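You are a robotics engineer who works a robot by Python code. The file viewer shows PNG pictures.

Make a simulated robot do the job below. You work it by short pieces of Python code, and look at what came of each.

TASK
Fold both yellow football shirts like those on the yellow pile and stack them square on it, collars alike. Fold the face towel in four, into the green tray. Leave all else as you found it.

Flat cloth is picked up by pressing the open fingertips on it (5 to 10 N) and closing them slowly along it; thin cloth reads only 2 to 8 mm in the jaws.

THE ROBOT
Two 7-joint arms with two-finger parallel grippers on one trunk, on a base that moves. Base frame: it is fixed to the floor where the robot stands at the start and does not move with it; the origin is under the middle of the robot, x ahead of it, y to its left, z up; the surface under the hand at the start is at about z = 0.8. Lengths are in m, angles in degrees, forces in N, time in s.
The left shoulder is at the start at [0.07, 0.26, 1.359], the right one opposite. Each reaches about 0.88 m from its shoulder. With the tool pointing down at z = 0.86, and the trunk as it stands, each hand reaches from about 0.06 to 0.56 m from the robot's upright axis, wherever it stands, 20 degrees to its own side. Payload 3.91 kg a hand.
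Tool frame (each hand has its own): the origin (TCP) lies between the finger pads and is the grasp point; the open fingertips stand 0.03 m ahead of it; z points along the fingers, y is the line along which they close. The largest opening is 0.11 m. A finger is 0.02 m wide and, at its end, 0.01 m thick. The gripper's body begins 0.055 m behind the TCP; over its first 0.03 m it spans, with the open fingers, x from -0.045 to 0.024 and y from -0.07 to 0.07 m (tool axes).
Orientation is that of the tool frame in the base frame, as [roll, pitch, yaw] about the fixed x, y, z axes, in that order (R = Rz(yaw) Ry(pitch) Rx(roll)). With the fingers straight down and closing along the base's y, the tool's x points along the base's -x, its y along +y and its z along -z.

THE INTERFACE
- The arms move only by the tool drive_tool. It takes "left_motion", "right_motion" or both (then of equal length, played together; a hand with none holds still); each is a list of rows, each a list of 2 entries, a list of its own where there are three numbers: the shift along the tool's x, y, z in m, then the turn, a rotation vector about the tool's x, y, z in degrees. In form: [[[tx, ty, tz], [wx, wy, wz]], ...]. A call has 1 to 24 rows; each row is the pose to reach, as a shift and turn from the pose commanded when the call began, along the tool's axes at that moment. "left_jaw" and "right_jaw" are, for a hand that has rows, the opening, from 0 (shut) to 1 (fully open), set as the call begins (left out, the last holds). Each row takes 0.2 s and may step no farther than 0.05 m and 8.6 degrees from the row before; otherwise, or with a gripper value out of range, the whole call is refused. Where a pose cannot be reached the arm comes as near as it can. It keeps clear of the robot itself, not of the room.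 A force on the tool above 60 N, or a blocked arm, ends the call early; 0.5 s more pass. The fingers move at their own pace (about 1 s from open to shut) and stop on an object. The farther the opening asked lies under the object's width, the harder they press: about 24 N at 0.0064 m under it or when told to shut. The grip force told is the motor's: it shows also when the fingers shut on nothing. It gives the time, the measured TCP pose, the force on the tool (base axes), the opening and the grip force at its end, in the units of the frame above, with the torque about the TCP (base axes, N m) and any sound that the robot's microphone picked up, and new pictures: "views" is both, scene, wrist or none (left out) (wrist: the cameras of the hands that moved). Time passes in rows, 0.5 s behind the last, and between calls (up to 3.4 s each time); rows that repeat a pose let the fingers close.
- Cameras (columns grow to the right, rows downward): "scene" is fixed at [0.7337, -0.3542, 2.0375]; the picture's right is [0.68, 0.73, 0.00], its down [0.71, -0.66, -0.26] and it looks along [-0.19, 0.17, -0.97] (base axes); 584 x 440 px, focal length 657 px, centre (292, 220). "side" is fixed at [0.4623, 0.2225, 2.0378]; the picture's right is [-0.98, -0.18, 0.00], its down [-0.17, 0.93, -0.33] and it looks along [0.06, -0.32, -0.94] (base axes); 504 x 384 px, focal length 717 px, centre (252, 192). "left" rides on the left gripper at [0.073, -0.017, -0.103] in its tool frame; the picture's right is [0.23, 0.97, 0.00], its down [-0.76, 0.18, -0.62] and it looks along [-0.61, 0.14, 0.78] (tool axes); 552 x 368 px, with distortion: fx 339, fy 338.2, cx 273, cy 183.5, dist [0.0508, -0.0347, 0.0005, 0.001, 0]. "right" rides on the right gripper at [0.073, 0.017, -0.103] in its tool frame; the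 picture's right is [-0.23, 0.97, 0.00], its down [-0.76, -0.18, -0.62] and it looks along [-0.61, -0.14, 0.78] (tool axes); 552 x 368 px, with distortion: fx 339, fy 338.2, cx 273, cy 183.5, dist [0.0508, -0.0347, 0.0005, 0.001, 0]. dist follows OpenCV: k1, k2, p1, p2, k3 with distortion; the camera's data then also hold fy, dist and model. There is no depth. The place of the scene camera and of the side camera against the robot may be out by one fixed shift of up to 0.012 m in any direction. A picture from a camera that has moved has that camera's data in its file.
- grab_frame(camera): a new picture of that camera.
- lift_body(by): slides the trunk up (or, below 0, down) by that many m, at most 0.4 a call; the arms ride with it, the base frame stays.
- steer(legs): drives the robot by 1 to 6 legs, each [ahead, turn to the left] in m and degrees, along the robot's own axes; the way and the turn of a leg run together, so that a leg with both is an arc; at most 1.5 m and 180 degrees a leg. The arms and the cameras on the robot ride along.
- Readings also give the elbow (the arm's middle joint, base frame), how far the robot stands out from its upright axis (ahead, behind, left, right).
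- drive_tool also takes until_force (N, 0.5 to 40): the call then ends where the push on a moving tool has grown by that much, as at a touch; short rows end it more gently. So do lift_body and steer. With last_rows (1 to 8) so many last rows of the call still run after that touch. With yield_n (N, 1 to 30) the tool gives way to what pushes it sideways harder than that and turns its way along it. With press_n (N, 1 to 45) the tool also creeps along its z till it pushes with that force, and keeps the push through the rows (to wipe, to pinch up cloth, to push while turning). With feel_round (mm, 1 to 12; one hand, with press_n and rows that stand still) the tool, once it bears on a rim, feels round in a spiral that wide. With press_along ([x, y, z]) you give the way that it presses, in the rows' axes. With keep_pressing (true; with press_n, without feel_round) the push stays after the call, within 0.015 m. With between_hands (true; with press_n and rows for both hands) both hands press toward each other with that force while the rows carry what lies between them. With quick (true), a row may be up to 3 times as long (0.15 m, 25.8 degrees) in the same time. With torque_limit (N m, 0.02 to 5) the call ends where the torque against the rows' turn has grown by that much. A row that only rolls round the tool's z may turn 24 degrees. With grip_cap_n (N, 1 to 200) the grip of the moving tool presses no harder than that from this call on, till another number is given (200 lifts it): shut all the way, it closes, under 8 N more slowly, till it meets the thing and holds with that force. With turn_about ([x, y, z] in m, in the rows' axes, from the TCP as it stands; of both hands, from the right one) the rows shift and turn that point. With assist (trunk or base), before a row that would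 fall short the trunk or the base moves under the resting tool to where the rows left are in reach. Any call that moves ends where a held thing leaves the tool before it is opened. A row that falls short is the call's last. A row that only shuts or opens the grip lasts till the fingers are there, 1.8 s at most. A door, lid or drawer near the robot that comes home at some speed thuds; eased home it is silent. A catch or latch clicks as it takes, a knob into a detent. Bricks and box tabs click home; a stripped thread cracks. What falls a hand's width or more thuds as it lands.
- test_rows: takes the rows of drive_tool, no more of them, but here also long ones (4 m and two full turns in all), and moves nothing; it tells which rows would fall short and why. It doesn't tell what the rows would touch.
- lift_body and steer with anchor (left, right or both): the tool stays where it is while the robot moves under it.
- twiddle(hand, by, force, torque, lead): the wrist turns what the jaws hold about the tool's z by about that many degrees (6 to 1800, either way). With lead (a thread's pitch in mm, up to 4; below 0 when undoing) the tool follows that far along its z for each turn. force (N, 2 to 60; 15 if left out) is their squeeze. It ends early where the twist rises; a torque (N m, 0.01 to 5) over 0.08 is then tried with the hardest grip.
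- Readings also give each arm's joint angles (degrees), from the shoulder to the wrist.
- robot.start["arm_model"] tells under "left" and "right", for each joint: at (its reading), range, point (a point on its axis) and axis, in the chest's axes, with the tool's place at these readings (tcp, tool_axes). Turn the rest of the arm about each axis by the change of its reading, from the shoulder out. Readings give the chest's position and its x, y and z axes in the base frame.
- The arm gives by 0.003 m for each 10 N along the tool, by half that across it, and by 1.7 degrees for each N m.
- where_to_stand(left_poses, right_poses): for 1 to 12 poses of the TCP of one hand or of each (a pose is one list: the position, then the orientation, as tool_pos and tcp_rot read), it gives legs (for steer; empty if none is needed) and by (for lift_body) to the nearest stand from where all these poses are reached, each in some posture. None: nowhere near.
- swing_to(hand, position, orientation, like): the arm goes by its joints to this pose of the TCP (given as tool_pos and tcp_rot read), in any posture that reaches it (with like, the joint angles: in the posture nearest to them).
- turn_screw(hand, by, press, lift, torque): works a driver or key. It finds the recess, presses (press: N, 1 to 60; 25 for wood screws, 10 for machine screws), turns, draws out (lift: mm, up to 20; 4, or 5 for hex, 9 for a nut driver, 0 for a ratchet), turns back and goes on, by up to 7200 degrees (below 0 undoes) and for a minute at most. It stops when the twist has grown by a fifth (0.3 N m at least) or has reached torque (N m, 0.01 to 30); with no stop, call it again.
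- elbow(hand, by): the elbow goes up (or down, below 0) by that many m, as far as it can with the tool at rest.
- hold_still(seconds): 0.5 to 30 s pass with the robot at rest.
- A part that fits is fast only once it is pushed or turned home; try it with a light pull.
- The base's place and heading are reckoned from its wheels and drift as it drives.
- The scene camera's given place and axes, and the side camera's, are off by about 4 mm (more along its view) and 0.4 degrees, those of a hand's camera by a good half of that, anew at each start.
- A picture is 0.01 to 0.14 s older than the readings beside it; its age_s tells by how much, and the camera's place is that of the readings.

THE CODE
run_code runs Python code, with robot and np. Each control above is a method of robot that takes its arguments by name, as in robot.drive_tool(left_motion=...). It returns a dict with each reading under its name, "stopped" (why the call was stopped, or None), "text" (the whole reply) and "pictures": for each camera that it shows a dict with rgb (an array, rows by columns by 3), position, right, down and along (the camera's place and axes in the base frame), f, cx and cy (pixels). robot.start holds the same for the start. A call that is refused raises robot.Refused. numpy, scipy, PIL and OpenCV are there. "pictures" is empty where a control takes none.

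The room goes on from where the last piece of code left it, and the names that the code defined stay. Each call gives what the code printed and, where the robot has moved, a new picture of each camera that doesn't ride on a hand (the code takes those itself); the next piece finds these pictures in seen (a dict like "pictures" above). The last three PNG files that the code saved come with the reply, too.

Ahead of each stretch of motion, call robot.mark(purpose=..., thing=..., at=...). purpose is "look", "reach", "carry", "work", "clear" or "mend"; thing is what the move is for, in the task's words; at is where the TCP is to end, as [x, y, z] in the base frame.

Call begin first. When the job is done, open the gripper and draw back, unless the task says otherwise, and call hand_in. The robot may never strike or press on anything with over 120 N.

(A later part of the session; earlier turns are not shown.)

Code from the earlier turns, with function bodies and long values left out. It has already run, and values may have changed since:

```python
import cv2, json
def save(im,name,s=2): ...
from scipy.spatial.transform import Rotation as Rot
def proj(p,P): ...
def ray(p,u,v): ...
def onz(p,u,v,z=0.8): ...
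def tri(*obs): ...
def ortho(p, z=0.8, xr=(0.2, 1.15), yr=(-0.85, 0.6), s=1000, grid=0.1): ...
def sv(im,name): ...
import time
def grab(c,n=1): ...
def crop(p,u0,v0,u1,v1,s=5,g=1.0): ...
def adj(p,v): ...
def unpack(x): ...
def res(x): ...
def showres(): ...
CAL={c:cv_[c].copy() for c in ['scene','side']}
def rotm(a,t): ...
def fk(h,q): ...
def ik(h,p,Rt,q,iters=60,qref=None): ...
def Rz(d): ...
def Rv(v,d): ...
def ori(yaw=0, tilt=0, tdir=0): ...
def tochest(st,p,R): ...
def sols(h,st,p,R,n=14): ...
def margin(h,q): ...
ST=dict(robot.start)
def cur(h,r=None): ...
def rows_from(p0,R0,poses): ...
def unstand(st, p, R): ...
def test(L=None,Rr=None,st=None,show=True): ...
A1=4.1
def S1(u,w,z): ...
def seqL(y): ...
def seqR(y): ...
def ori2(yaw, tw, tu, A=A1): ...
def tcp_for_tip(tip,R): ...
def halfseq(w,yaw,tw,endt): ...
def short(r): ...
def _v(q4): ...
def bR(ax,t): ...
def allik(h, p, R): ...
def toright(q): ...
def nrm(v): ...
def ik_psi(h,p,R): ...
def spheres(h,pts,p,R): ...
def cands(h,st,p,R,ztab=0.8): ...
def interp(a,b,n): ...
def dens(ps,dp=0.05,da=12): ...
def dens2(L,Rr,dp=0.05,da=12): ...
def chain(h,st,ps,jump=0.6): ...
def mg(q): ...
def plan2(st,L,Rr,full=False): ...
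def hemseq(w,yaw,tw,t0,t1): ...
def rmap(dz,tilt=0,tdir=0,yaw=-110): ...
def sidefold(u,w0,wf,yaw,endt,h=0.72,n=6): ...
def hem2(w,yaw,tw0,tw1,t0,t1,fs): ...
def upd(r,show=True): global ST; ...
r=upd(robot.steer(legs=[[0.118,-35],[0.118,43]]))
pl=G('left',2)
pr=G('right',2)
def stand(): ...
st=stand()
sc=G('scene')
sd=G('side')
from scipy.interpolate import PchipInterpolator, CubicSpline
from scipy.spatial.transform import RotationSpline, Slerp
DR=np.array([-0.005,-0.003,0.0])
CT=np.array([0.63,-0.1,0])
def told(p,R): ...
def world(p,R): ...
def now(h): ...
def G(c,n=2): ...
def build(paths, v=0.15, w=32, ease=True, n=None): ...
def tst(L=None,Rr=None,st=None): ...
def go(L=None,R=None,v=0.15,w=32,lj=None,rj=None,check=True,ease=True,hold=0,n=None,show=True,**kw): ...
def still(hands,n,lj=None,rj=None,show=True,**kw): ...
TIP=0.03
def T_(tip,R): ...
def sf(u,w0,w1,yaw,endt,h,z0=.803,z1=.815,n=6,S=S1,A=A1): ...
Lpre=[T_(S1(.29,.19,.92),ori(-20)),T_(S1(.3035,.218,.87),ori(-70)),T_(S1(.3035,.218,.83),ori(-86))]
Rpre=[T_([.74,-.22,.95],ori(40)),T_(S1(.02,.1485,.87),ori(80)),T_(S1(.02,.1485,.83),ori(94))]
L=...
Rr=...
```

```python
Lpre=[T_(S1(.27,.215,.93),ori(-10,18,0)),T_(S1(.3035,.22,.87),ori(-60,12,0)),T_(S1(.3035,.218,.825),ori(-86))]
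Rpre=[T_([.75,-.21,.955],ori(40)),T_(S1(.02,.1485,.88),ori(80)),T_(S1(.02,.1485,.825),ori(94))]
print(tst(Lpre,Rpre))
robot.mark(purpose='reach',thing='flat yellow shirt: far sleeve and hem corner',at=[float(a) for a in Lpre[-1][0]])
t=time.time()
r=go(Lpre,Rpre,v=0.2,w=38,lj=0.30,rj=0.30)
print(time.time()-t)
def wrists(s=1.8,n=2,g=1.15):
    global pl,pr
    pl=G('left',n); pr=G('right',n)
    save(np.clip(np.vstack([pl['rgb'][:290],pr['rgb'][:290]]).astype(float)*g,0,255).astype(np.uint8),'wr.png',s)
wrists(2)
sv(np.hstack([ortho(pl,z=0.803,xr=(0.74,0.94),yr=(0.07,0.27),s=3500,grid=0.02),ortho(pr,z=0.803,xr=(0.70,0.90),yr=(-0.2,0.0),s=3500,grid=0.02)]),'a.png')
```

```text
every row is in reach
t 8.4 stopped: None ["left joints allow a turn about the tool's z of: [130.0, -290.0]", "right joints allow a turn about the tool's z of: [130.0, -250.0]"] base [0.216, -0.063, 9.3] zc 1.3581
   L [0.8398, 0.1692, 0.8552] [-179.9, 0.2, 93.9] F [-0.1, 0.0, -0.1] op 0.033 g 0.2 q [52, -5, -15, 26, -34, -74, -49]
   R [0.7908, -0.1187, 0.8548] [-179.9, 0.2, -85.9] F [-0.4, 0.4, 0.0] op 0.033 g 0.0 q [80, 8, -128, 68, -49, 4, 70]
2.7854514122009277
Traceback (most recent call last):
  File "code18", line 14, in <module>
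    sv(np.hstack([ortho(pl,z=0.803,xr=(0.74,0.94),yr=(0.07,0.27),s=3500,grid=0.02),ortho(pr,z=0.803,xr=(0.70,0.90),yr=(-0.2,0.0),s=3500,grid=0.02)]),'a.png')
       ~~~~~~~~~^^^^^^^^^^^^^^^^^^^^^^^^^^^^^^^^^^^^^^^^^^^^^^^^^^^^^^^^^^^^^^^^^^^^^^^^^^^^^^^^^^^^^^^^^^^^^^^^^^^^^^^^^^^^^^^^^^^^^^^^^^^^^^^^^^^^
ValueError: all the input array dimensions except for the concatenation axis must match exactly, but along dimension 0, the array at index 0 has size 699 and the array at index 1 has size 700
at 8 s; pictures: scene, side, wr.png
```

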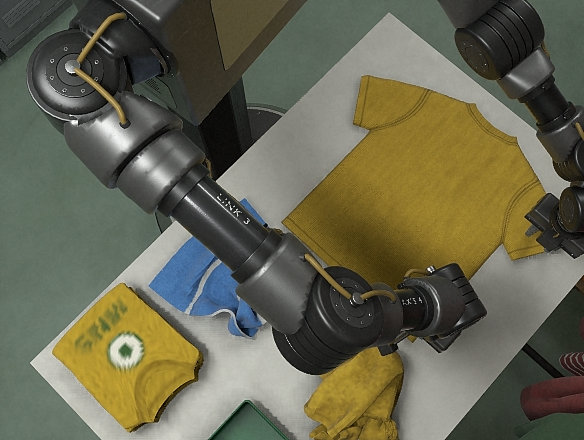

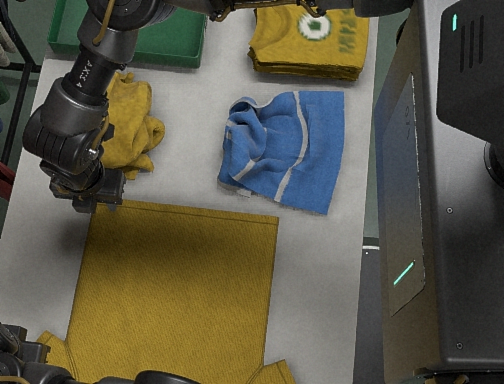

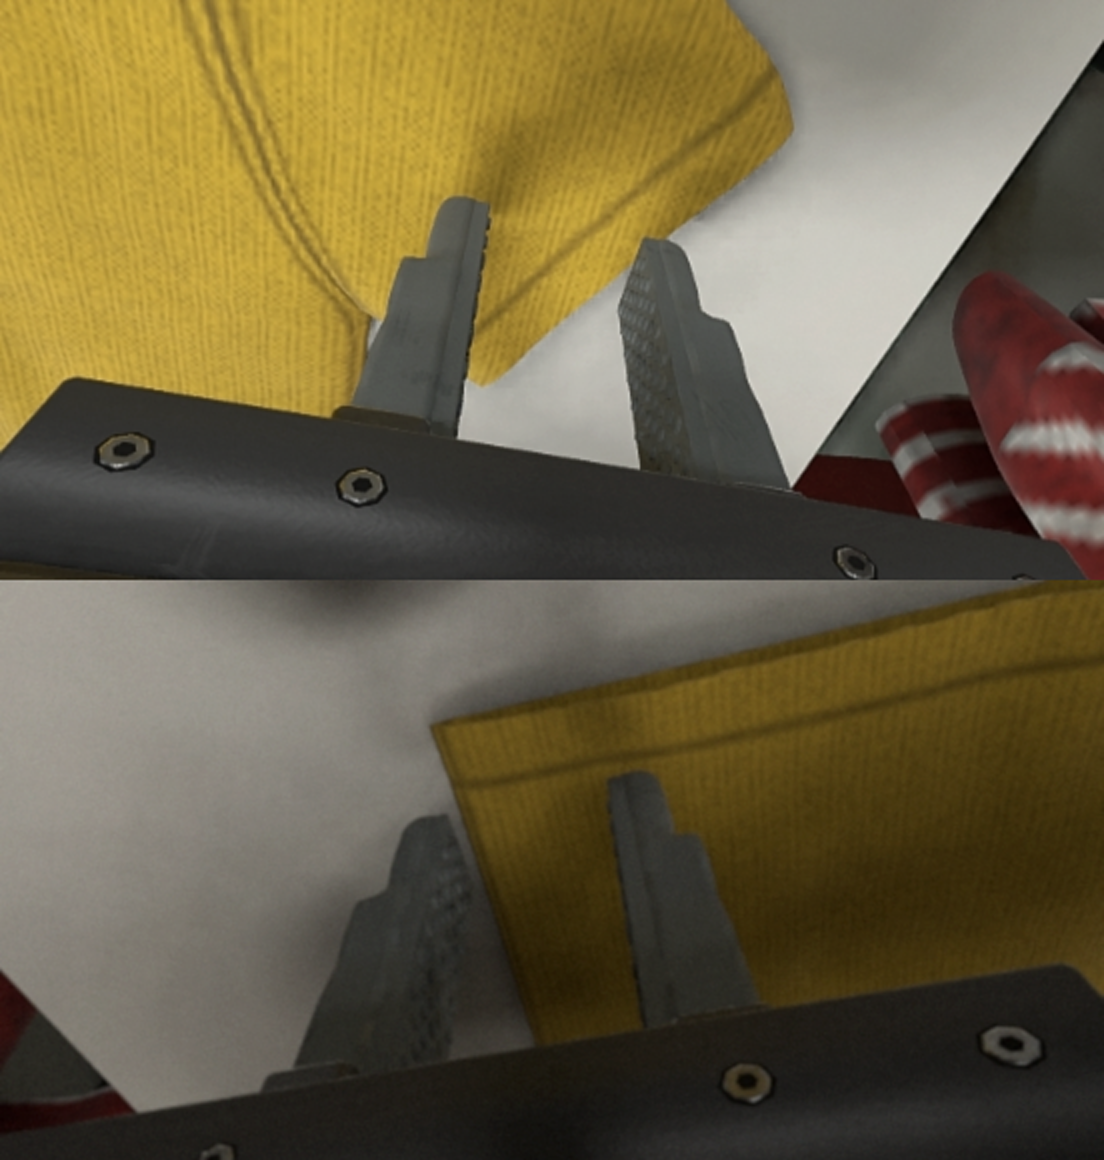

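```python
def ortho(p,z=0.8,xr=(0.2,1.15),yr=(-0.85,0.6),s=1000,grid=0.1,g=1.0):
    W=int(round((yr[1]-yr[0])*s));H=int(round((xr[1]-xr[0])*s))
    Y=yr[1]-np.arange(W)/s; X=xr[1]-np.arange(H)/s
    YY,XX=np.meshgrid(Y,X)
    uv=proj(p,np.stack([XX,YY,np.full_like(XX,z)],-1))-(0.5 if 'dist' not in p else 0.5)
    uv=np.nan_to_num(uv,nan=-10).astype(np.float32)
    im=cv2.remap(p['rgb'],uv[...,0],uv[...,1],cv2.INTER_CUBIC); im=np.clip(im.astype(float)*g,0,255).astype(np.uint8)
    if grid:
        ov=im.copy()
        for x in np.arange(np.ceil(xr[0]/grid-1e-6)*grid,xr[1],grid):
            r=int(round((xr[1]-x)*s)); cv2.line(ov,(0,r),(W,r),(255,0,0),1)
            for i_ in (im,ov): cv2.putText(i_,'%.2f'%x,(2,r-2),0,0.5,(255,255,255),1)
        for y in np.arange(np.ceil(yr[0]/grid-1e-6)*grid,yr[1],grid):
            c=int(round((yr[1]-y)*s)); cv2.line(ov,(c,0),(c,H),(255,0,0),1)
            for i_ in (im,ov): cv2.putText(i_,'%.2f'%y,(c+2,14),0,0.5,(255,255,255),1)
        im=cv2.addWeighted(im,0.7,ov,0.3,0)
    return im
for z in [0.80,0.803,0.806]:
    print(z,'slLo',onz(pl,483/2,386/2,z),'pit',onz(pl,371/2,318/2,z),'hi',onz(pl,793/2,129/2,z),'hemF',onz(pr,430/2,145/2,z))
print('exp .8376 .1153 | .801 .1267 | .8883 .2106 | .8178 -.1339')
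sv(np.hstack([ortho(pl,z=0.803,xr=(0.74,0.94),yr=(0.07,0.27),s=3500,grid=0.02),ortho(pr,z=0.803,xr=(0.70,0.90),yr=(-0.2,0.0),s=3500,grid=0.02,g=1.4)]),'a.png')
```

```text
0.8 slLo [0.8438 0.1099 0.8   ] pit [0.8077 0.1251 0.8   ] hi [0.8936 0.2069 0.8   ] hemF [ 0.82   -0.1358  0.8   ]
0.803 slLo [0.8434 0.1125 0.803 ] pit [0.808  0.1273 0.803 ] hi [0.8923 0.2076 0.803 ] hemF [ 0.8193 -0.1368  0.803 ]
0.806 slLo [0.843 0.115 0.806] pit [0.8083 0.1296 0.806 ] hi [0.8909 0.2083 0.806 ] hemF [ 0.8186 -0.1378  0.806 ]
exp .8376 .1153 | .801 .1267 | .8883 .2106 | .8178 -.1339
at 8 s; pictures: a.png
```

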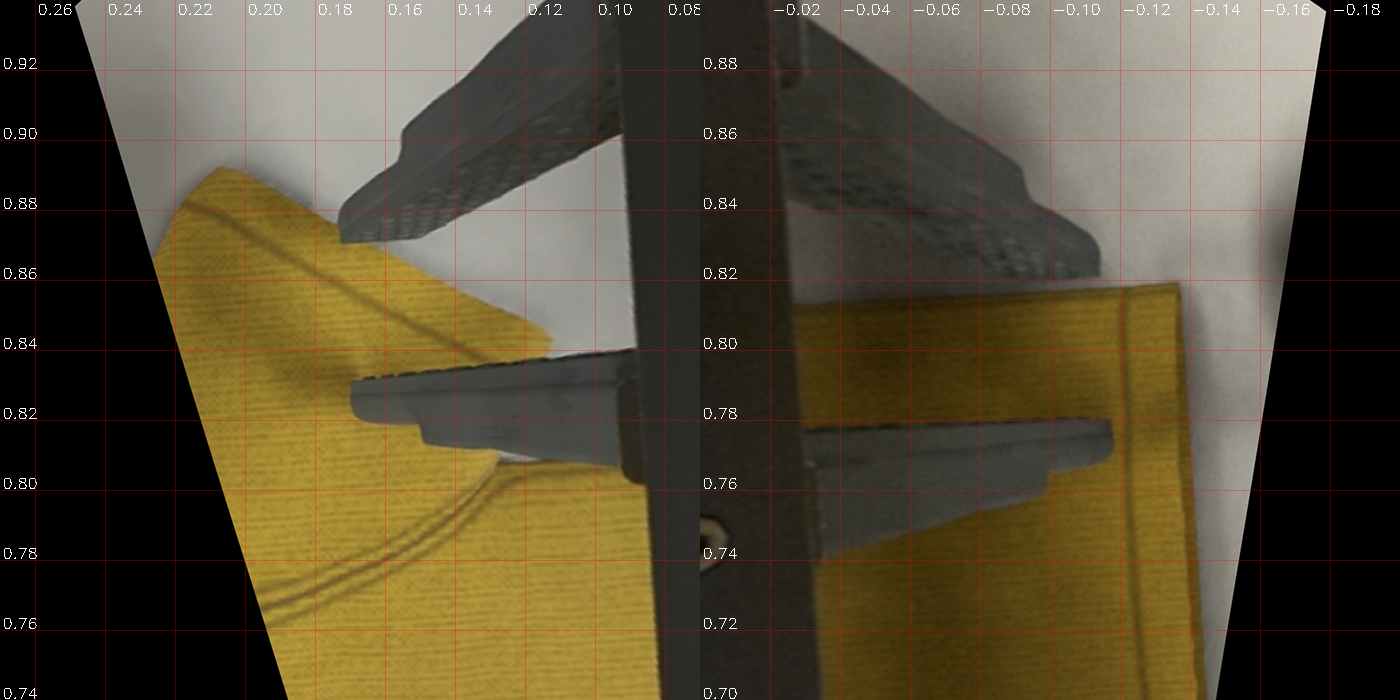

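```python
DR=np.array([-0.003,-0.0023,-0.5])
robot.mark(purpose='reach',thing='flat yellow shirt: far sleeve and hem corner',at=[0.845,0.172,0.832])
r=go([T_(S1(.3035,.218,.813),ori(-86))],[T_(S1(.02,.146,.813),ori(94))],n=2,hold=5,press_n=7)
wrists(2)
```

```text
t 10.2 stopped: None ["left joints allow a turn about the tool's z of: [100.0, -260.0]", "right joints allow a turn about the tool's z of: [300.0, -250.0]"] base [0.216, -0.063, 9.3] zc 1.3583
   L [0.8455, 0.1678, 0.8321] [179.6, -0.2, 93.5] F [0.0, 1.0, 7.2] op 0.033 g 0.1 q [56, -9, -12, 10, -12, -66, -70]
   R [0.7906, -0.1196, 0.8316] [179.7, -0.2, -86.4] F [-1.0, -1.3, 8.7] op 0.0333 g 0.5 q [76, 6, -129, 62, -48, 5, 68]
at 10 s; pictures: scene, side, wr.png
```

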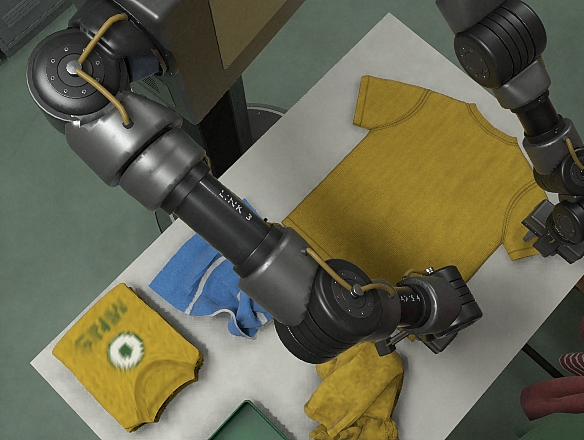

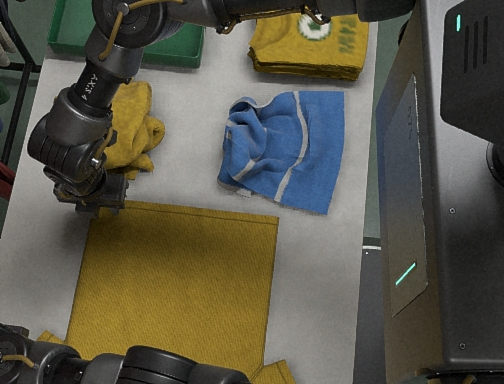

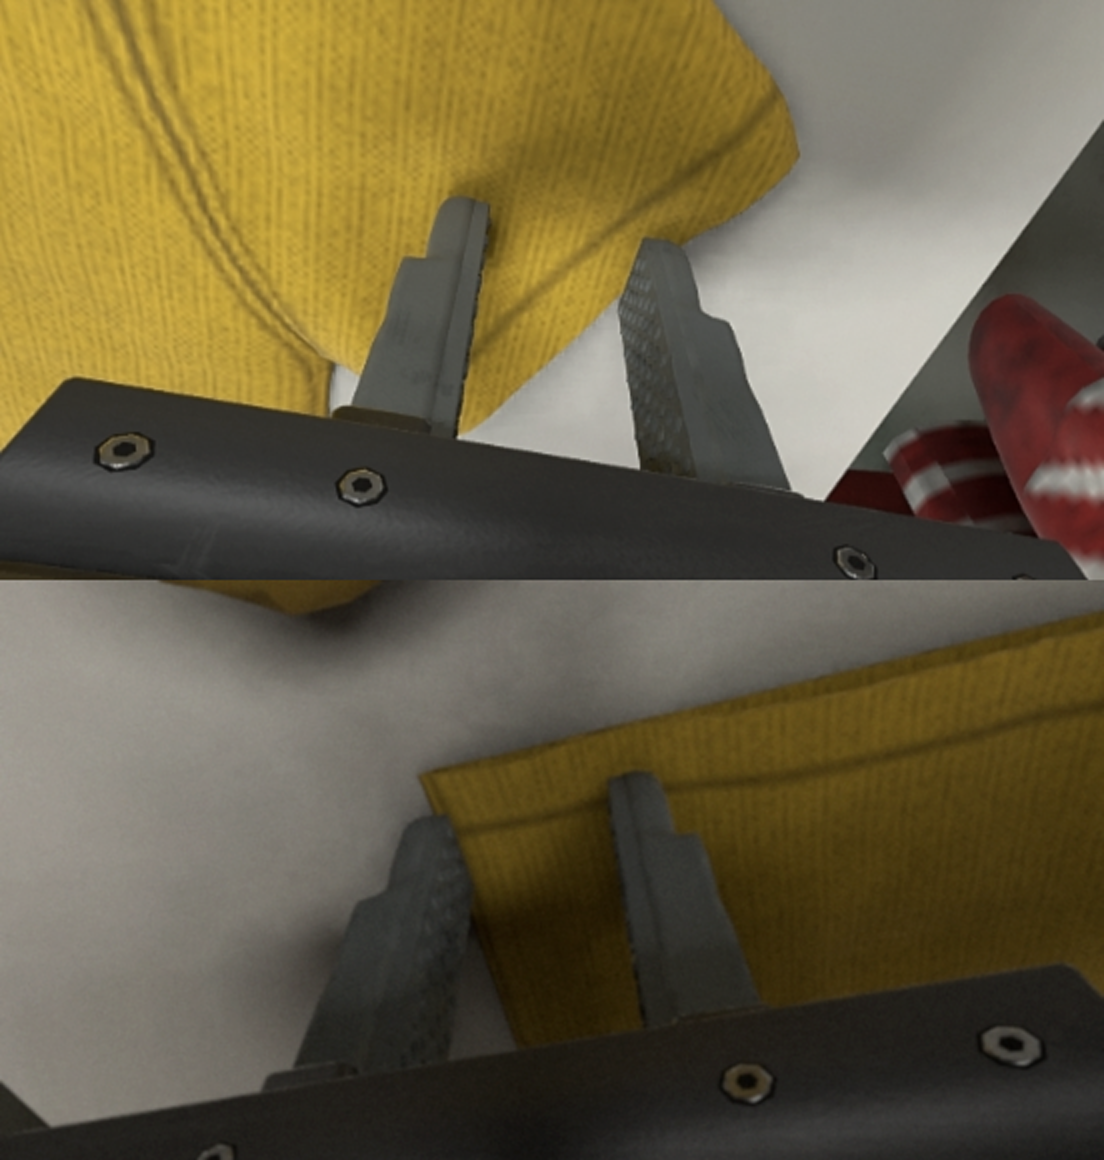

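```python
def shift_rows(h,d,fr):
    p,R=cur(h); return [[[float(a) for a in R.T@(np.array(d)*f)],[0,0,0]] for f in fr]
def pinch(dL=None,dR=None,press=7,fr=(0.1,0.35,0.65,0.9,1,1,1),**kw):
    args={}
    if dL is not None: args.update(left_motion=shift_rows('left',dL,fr),left_jaw=0)
    if dR is not None: args.update(right_motion=shift_rows('right',dR,fr),right_jaw=0)
    return upd(robot.drive_tool(**args,press_n=press,**kw))
wv=S1(0,1,0)-S1(0,0,0); uv_=S1(1,0,0)-S1(0,0,0)
robot.mark(purpose='work',thing='flat yellow shirt: pinch the far side',at=[0.836,0.171,0.832])
t=time.time()
r=pinch(-0.01*wv,-0.01*wv,grip_cap_n=30)
print(time.time()-t)
wrists(2)
```

```text
t 12.2 stopped: None ["left joints allow a turn about the tool's z of: [120.0, -280.0]", "right joints allow a turn about the tool's z of: [300.0, -250.0]"] base [0.216, -0.063, 9.3] zc 1.3582
   L [0.8364, 0.1669, 0.832] [179.6, -0.3, 93.3] F [1.1, -0.7, 9.2] op 0.0036 g 24.1 q [54, -6, -19, 16, -29, -67, -53]
   R [0.7812, -0.1199, 0.8319] [-179.8, -0.2, -86.6] F [1.3, 0.1, 7.2] op 0.0053 g 5.5 q [76, 8, -128, 66, -49, 2, 70]
28.354233741760254
at 12 s; pictures: scene, side, wr.png
```

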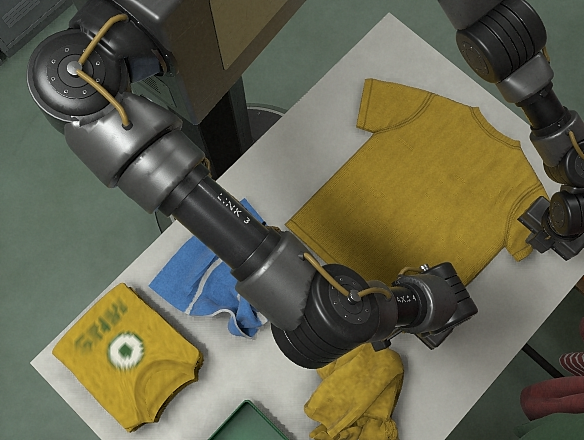

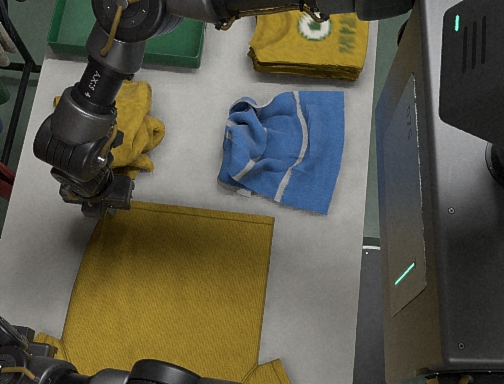

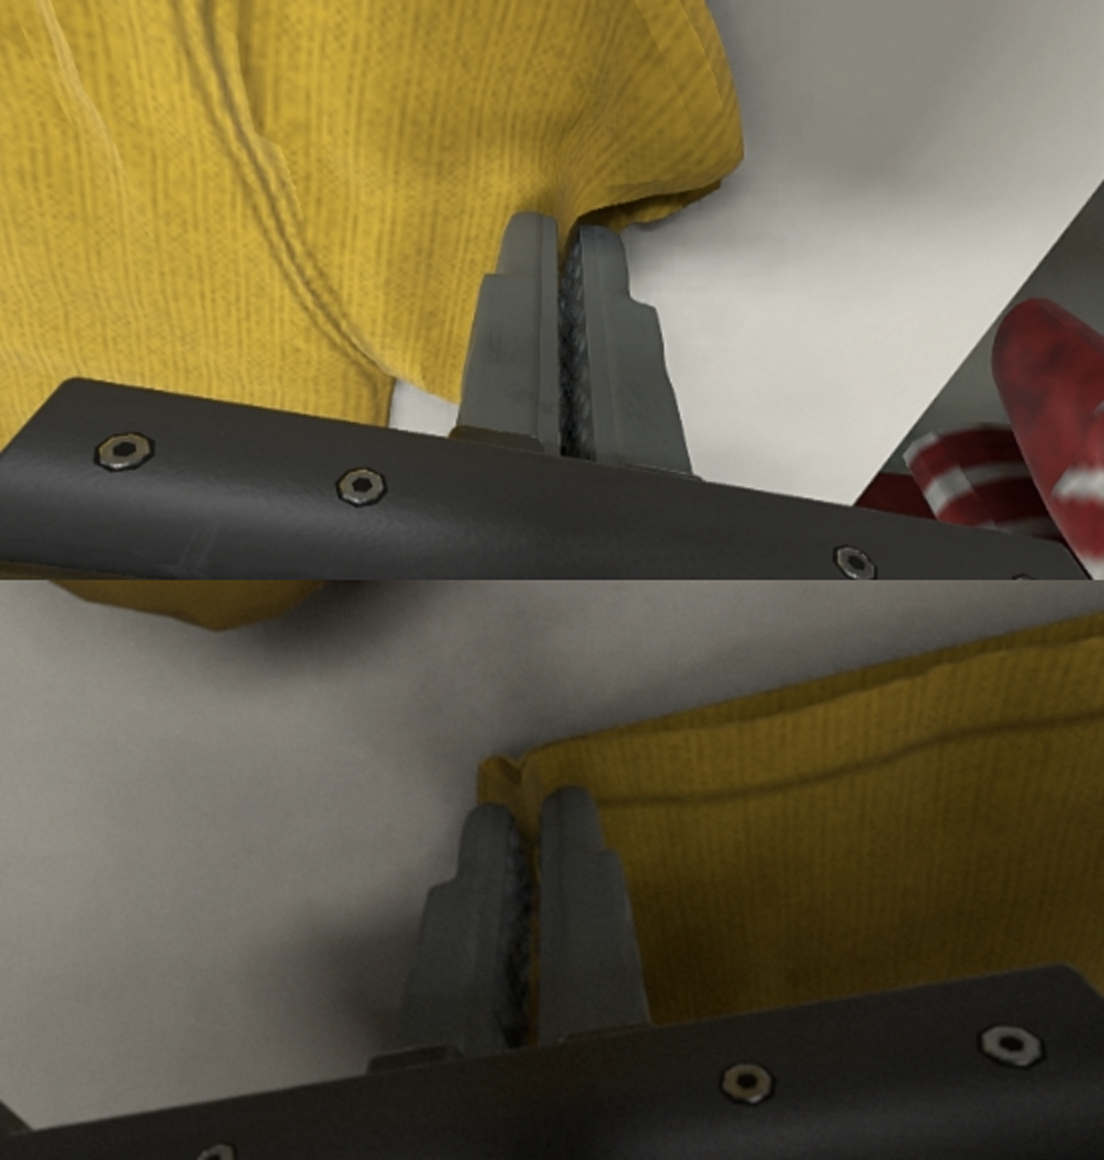

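```python
r=robot.grab_frame(camera='scene'); print(r['text'])
def tops(z=0.805,xr=(0.3,1.0),yr=(-0.25,0.4),s=1100,grid=0.05,n=2,name='top.png'):
    global sc,sd
    sc=G('scene',n); sd=G('side',n)
    sv(np.hstack([ortho(sc,z,xr,yr,s,grid,1.15),ortho(sd,z,xr,yr,s,grid,1.25)]),name)
tops()
```

```text
taken
at 12 s; pictures: top.png
```

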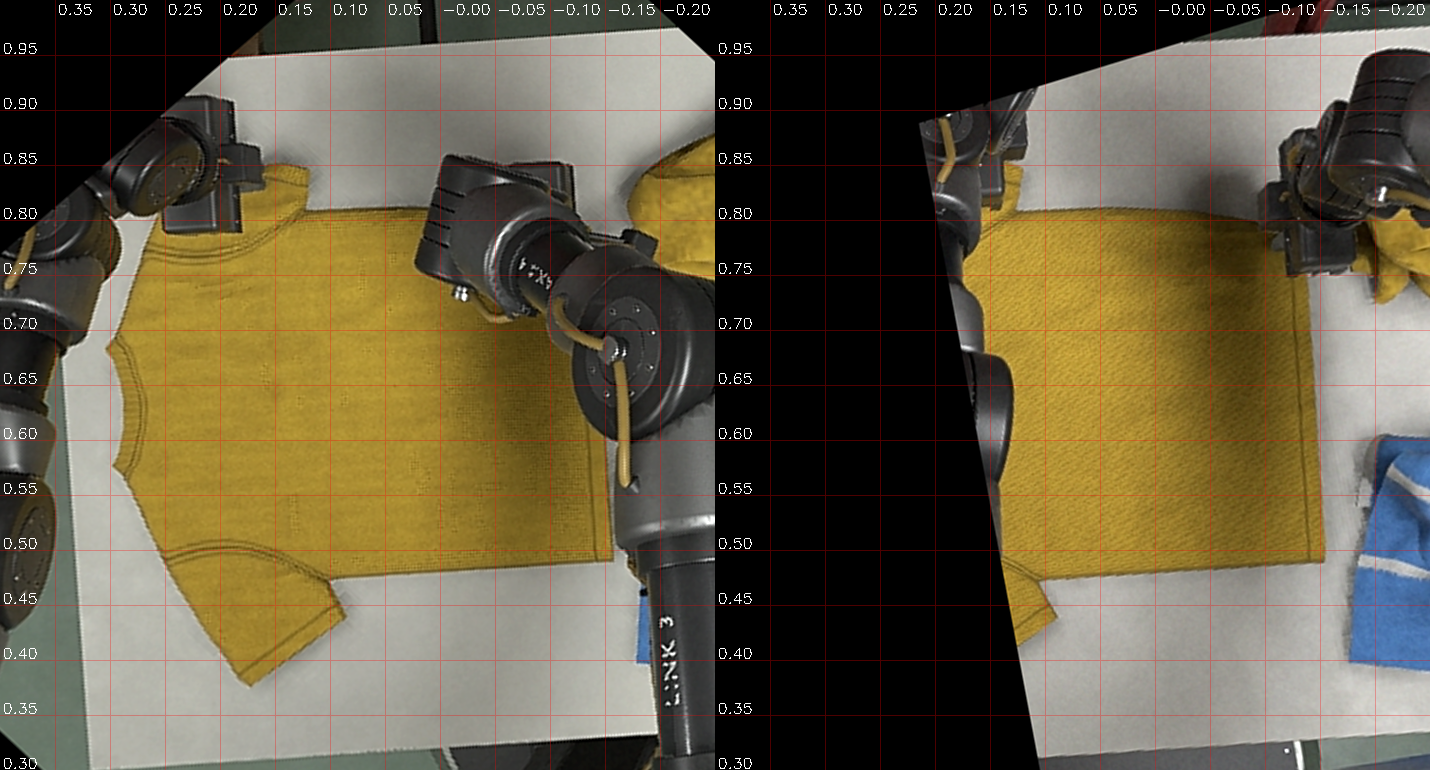

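```python
O1=np.array([0.6597,-0.1455])
def inS(p,O=None,A=None):
    O=O1 if O is None else O; a=np.radians(A1 if A is None else A); d=np.array(p)[:2]-O
    return np.array([-np.sin(a)*d[0]+np.cos(a)*d[1],np.cos(a)*d[0]+np.sin(a)*d[1]])
def tip(h): p,R=now(h); return p+TIP*R[:,2]
print(inS(tip('left')),inS(tip('right')))
L=sf(.3035,.196,-.020,-86,45,.085,z1=.818); Rr=sf(.02,.126,.046,94,45,.032,z1=.816)
robot.mark(purpose='work',thing='flat yellow shirt: fold the far side in',at=[float(a) for a in L[-1][0]])
t=time.time()
r=go(L,Rr,v=0.11,grip_cap_n=200)
print(time.time()-t)
wrists(2); tops()
```

```text
[0.3032 0.1997] [0.0202 0.1265]
t 16.8 stopped: None ["left joints allow a turn about the tool's z of: [160.0, -280.0]", "right joints allow a turn about the tool's z of: [280.0, -300.0]"] base [0.2161, -0.063, 9.3] zc 1.3595
   L [0.5951, 0.1512, 0.8366] [135.1, -0.1, 93.8] F [-0.7, 0.2, -0.3] op 0.0033 g 24.3 q [54, 20, -145, 106, 68, -76, -20]
   R [0.6796, -0.1273, 0.8346] [-135.0, 0.0, -86.5] F [0.1, 0.5, 0.2] op 0.005 g 4.9 q [63, 9, -127, 99, -64, -78, 105]
73.2504198551178
at 17 s; pictures: scene, side, wr.png, top.png
```

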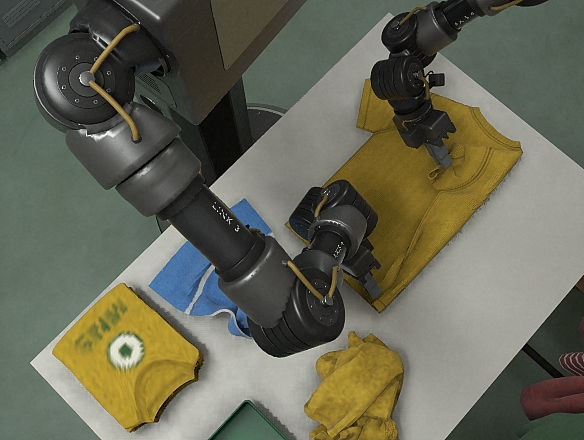

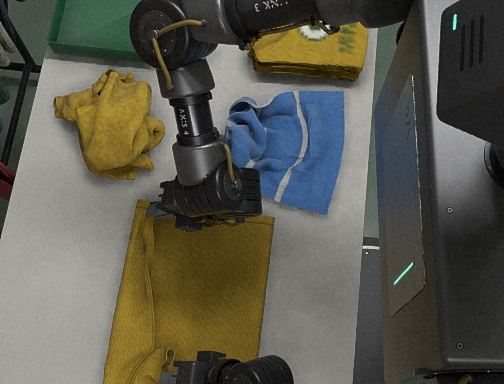

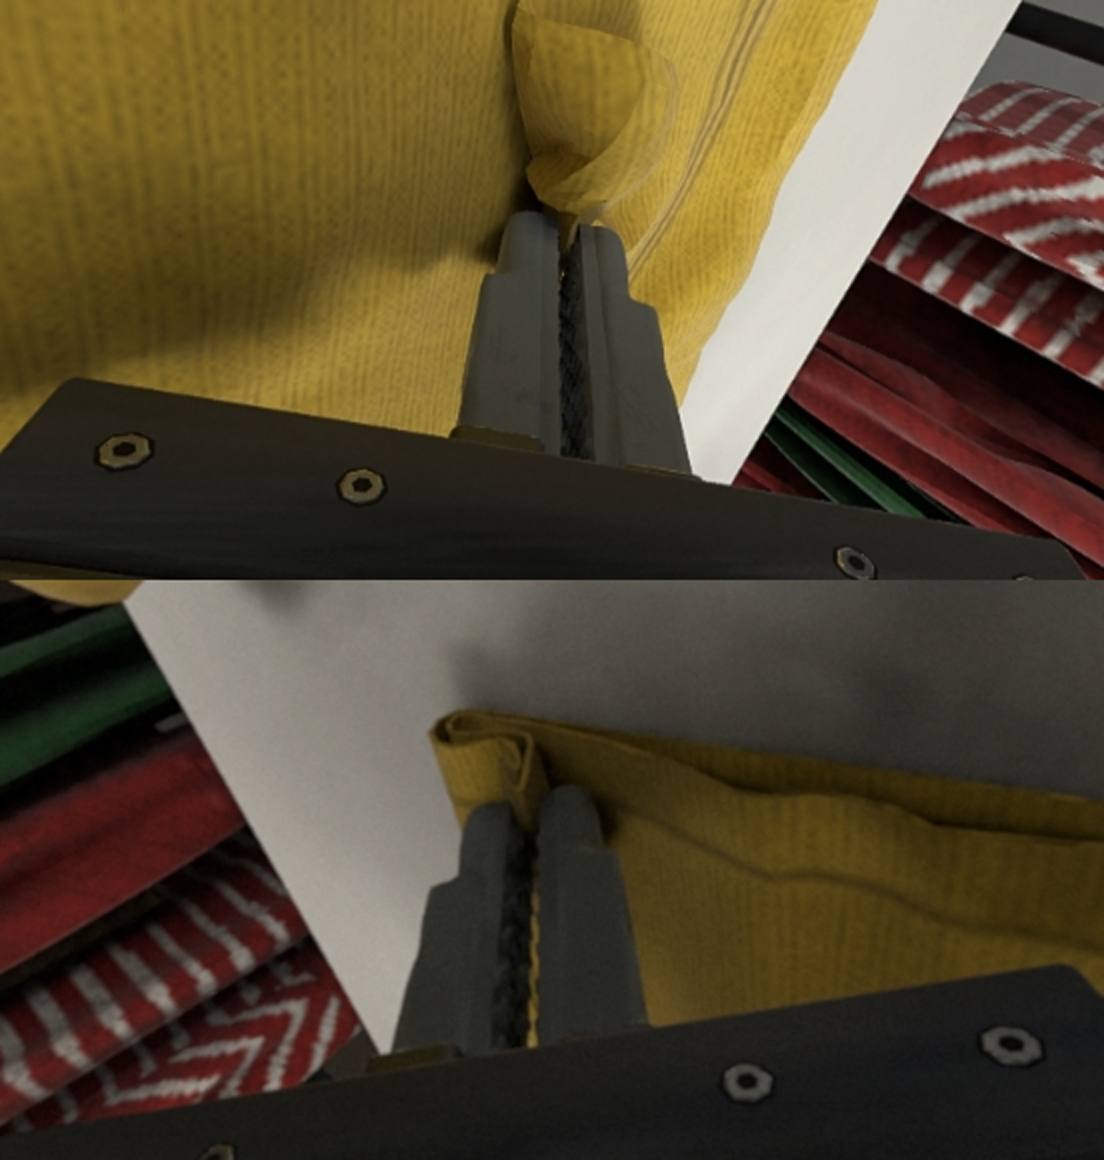

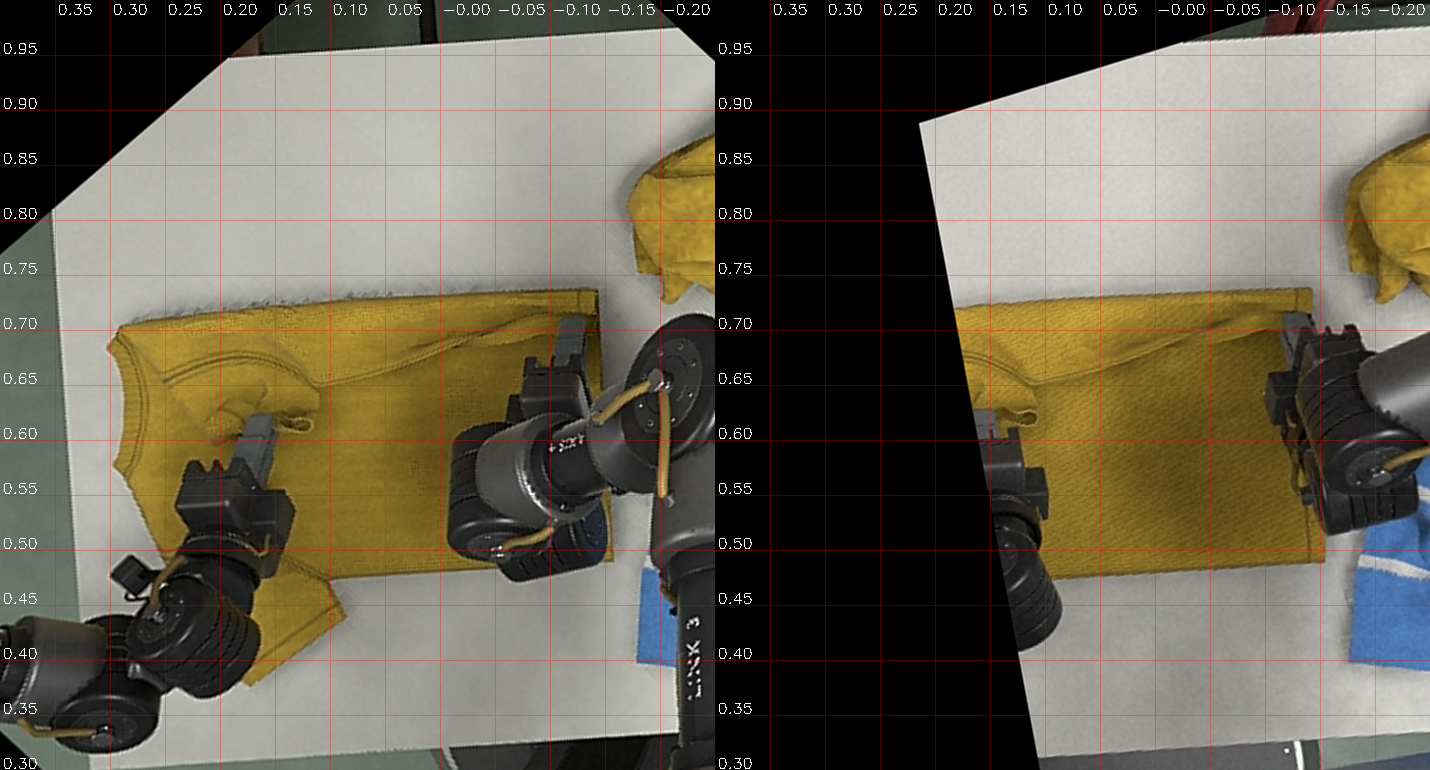

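```python
L=[T_(S1(.3035,-.004,.817),ori2(-86,42,0))]; Rr=[T_(S1(.02,.064,.815),ori2(94,42,0))]
r=go(L,Rr,n=2)
robot.mark(purpose='clear',thing='flat yellow shirt: far side',at=[0.55,0.148,0.88])
L=[T_(S1(.3035,-.004,.820),ori2(-86,40,0)),T_(S1(.3035,-.035,.826),ori2(-86,30,0)),T_(S1(.3035,-.10,.86),ori2(-86,15,0))]
Rr=[T_(S1(.02,.064,.818),ori2(94,40,0)),T_(S1(.02,.033,.824),ori2(94,30,0)),T_(S1(.02,-.04,.86),ori2(94,15,0))]
r=go(L,Rr,v=0.10,w=20,lj=0.28,rj=0.28)
wrists(2); tops()
```

```text
t 17.9 stopped: None ["left joints allow a turn about the tool's z of: [250.0, -280.0]", "right joints allow a turn about the tool's z of: [280.0, -290.0]"] base [0.216, -0.063, 9.3] zc 1.3594
   L [0.6124, 0.1534, 0.8393] [138.0, -0.1, 93.5] F [-0.5, -0.4, -0.8] op 0.0033 g 24.7 q [50, 29, -125, 108, 40, -72, -13]
   R [0.6995, -0.125, 0.8375] [-138.1, 0.1, -86.4] F [-0.1, 0.1, 0.3] op 0.005 g 4.8 q [69, 8, -133, 99, -55, -69, 101]
t 21.4 stopped: None ["left joints allow a turn about the tool's z of: [110.0, -240.0]", "right joints allow a turn about the tool's z of: [60.0, -290.0]"] base [0.216, -0.063, 9.3] zc 1.3584
   L [0.5299, 0.1485, 0.8893] [165.4, 0.2, 93.4] F [0.0, -0.1, -0.8] op 0.0304 g 0.1 q [-13, 0, -12, 125, -27, -99, -58]
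   R [0.6065, -0.131, 0.8886] [-165.0, -0.1, -86.5] F [0.0, 0.4, 0.3] op 0.0307 g 0.1 q [73, 12, -120, 117, -73, -44, 113]
at 21 s; pictures: scene, side, wr.png, top.png
```

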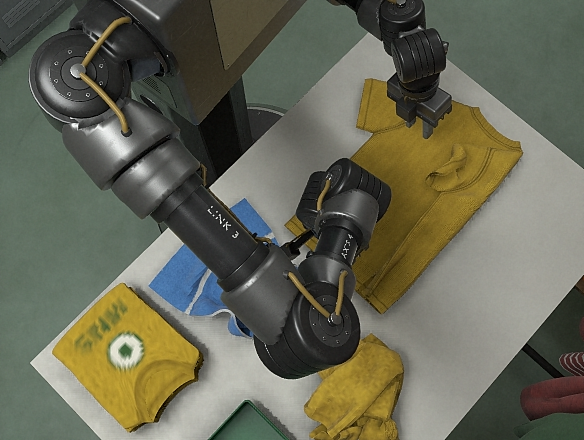

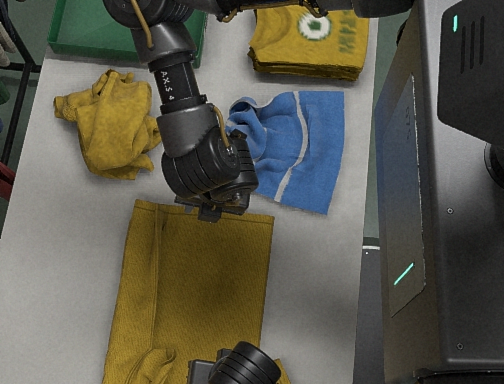

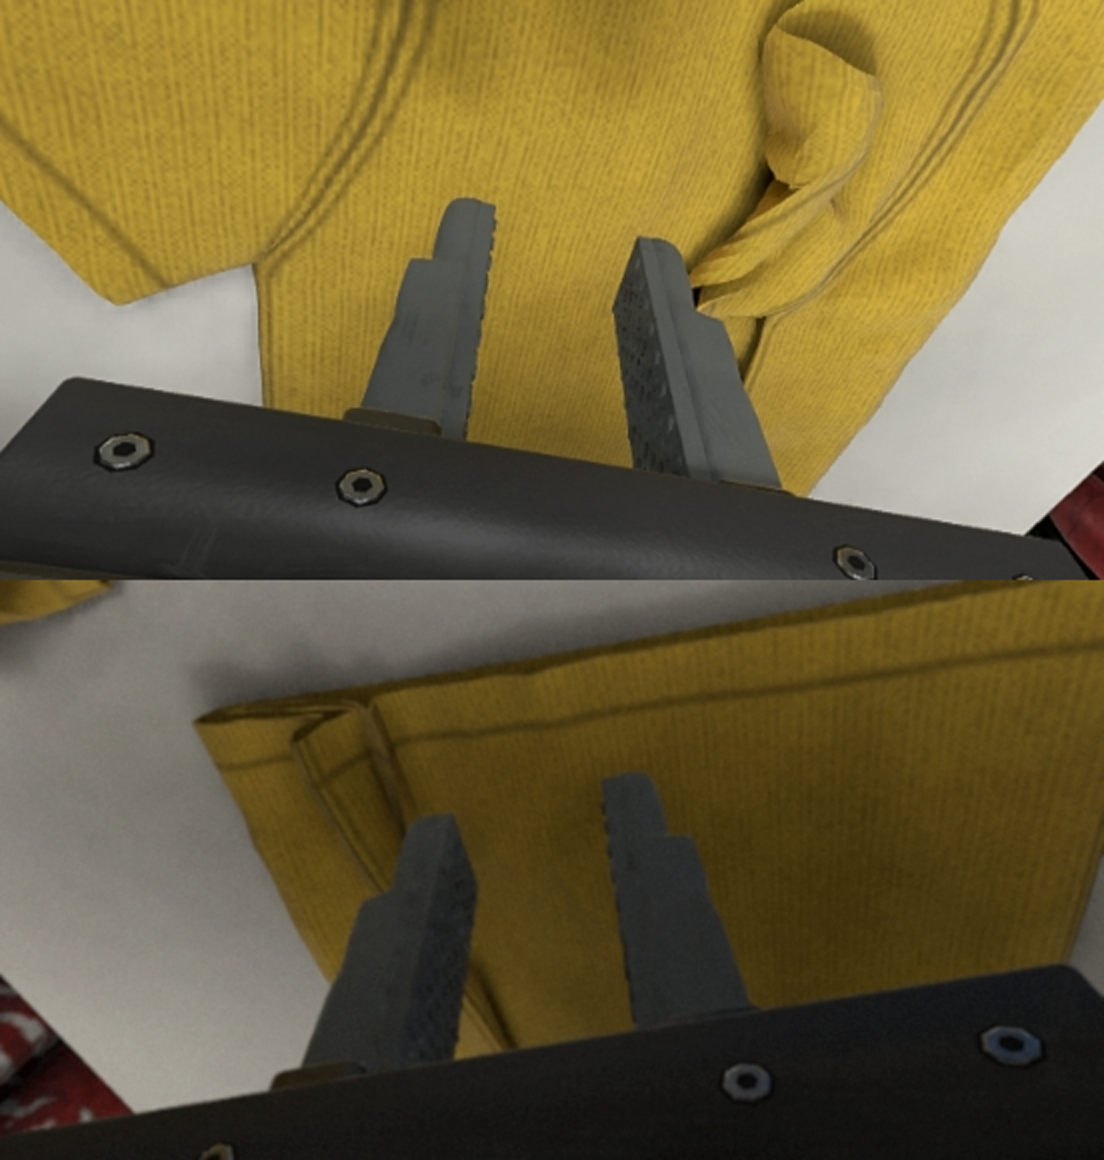

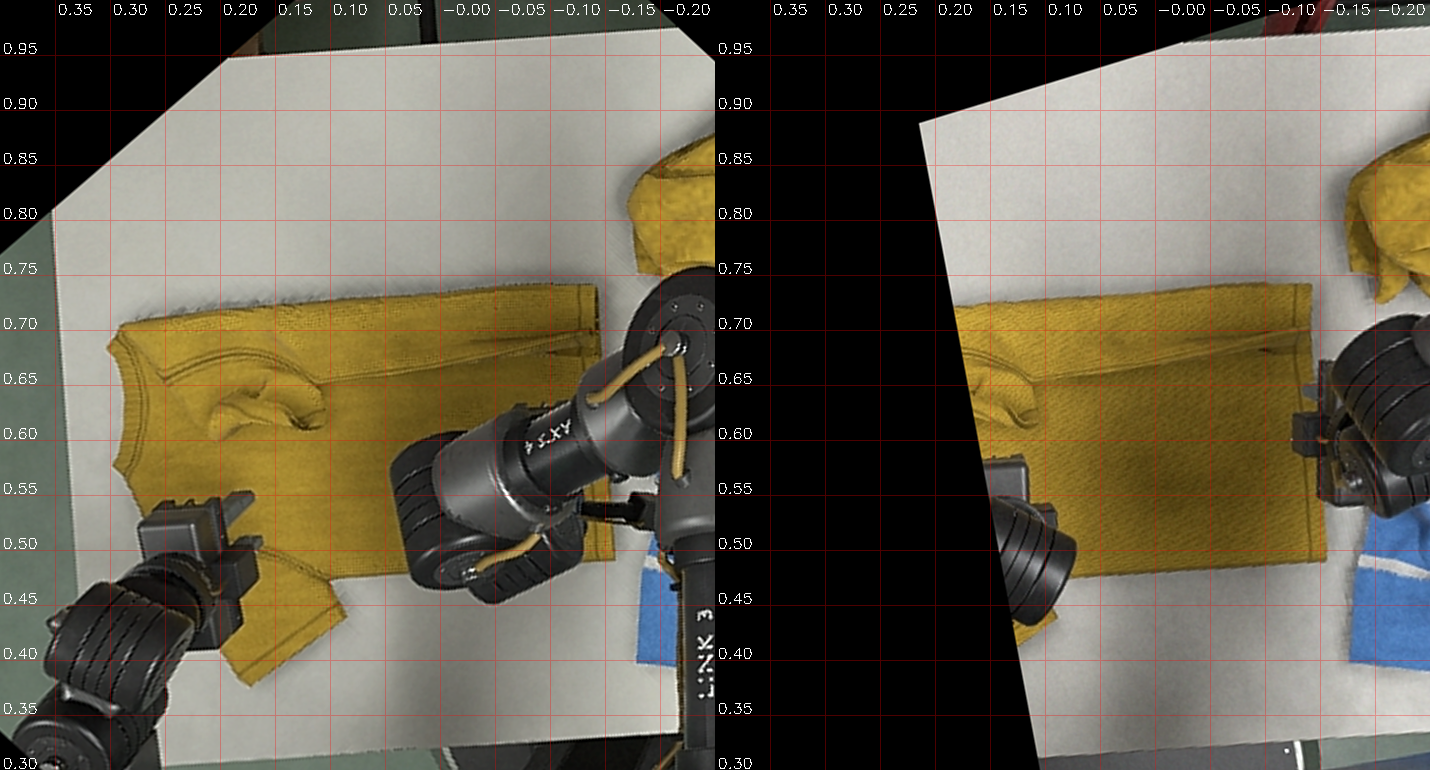

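```python
pl=G('left',4); pr=G('right',4); sc=G('scene',4); sd=G('side',4)
sv(np.hstack([ortho(pl,z=0.818,xr=(0.54,0.74),yr=(0.07,0.27),s=3500,grid=0.02,g=1.2),ortho(sc,z=0.818,xr=(0.54,0.74),yr=(0.07,0.27),s=3500,grid=0.02,g=1.3)]),'a.png')
sv(crop(pl,300,0,500,200,5,1.3),'b.png')
sv(np.hstack([ortho(pr,z=0.812,xr=(0.58,0.78),yr=(-0.18,0.02),s=3500,grid=0.02,g=1.6),ortho(sd,z=0.812,xr=(0.58,0.78),yr=(-0.18,0.02),s=3500,grid=0.02,g=1.6)]),'c.png')
```

```text
at 21 s; pictures: a.png, b.png, c.png
```

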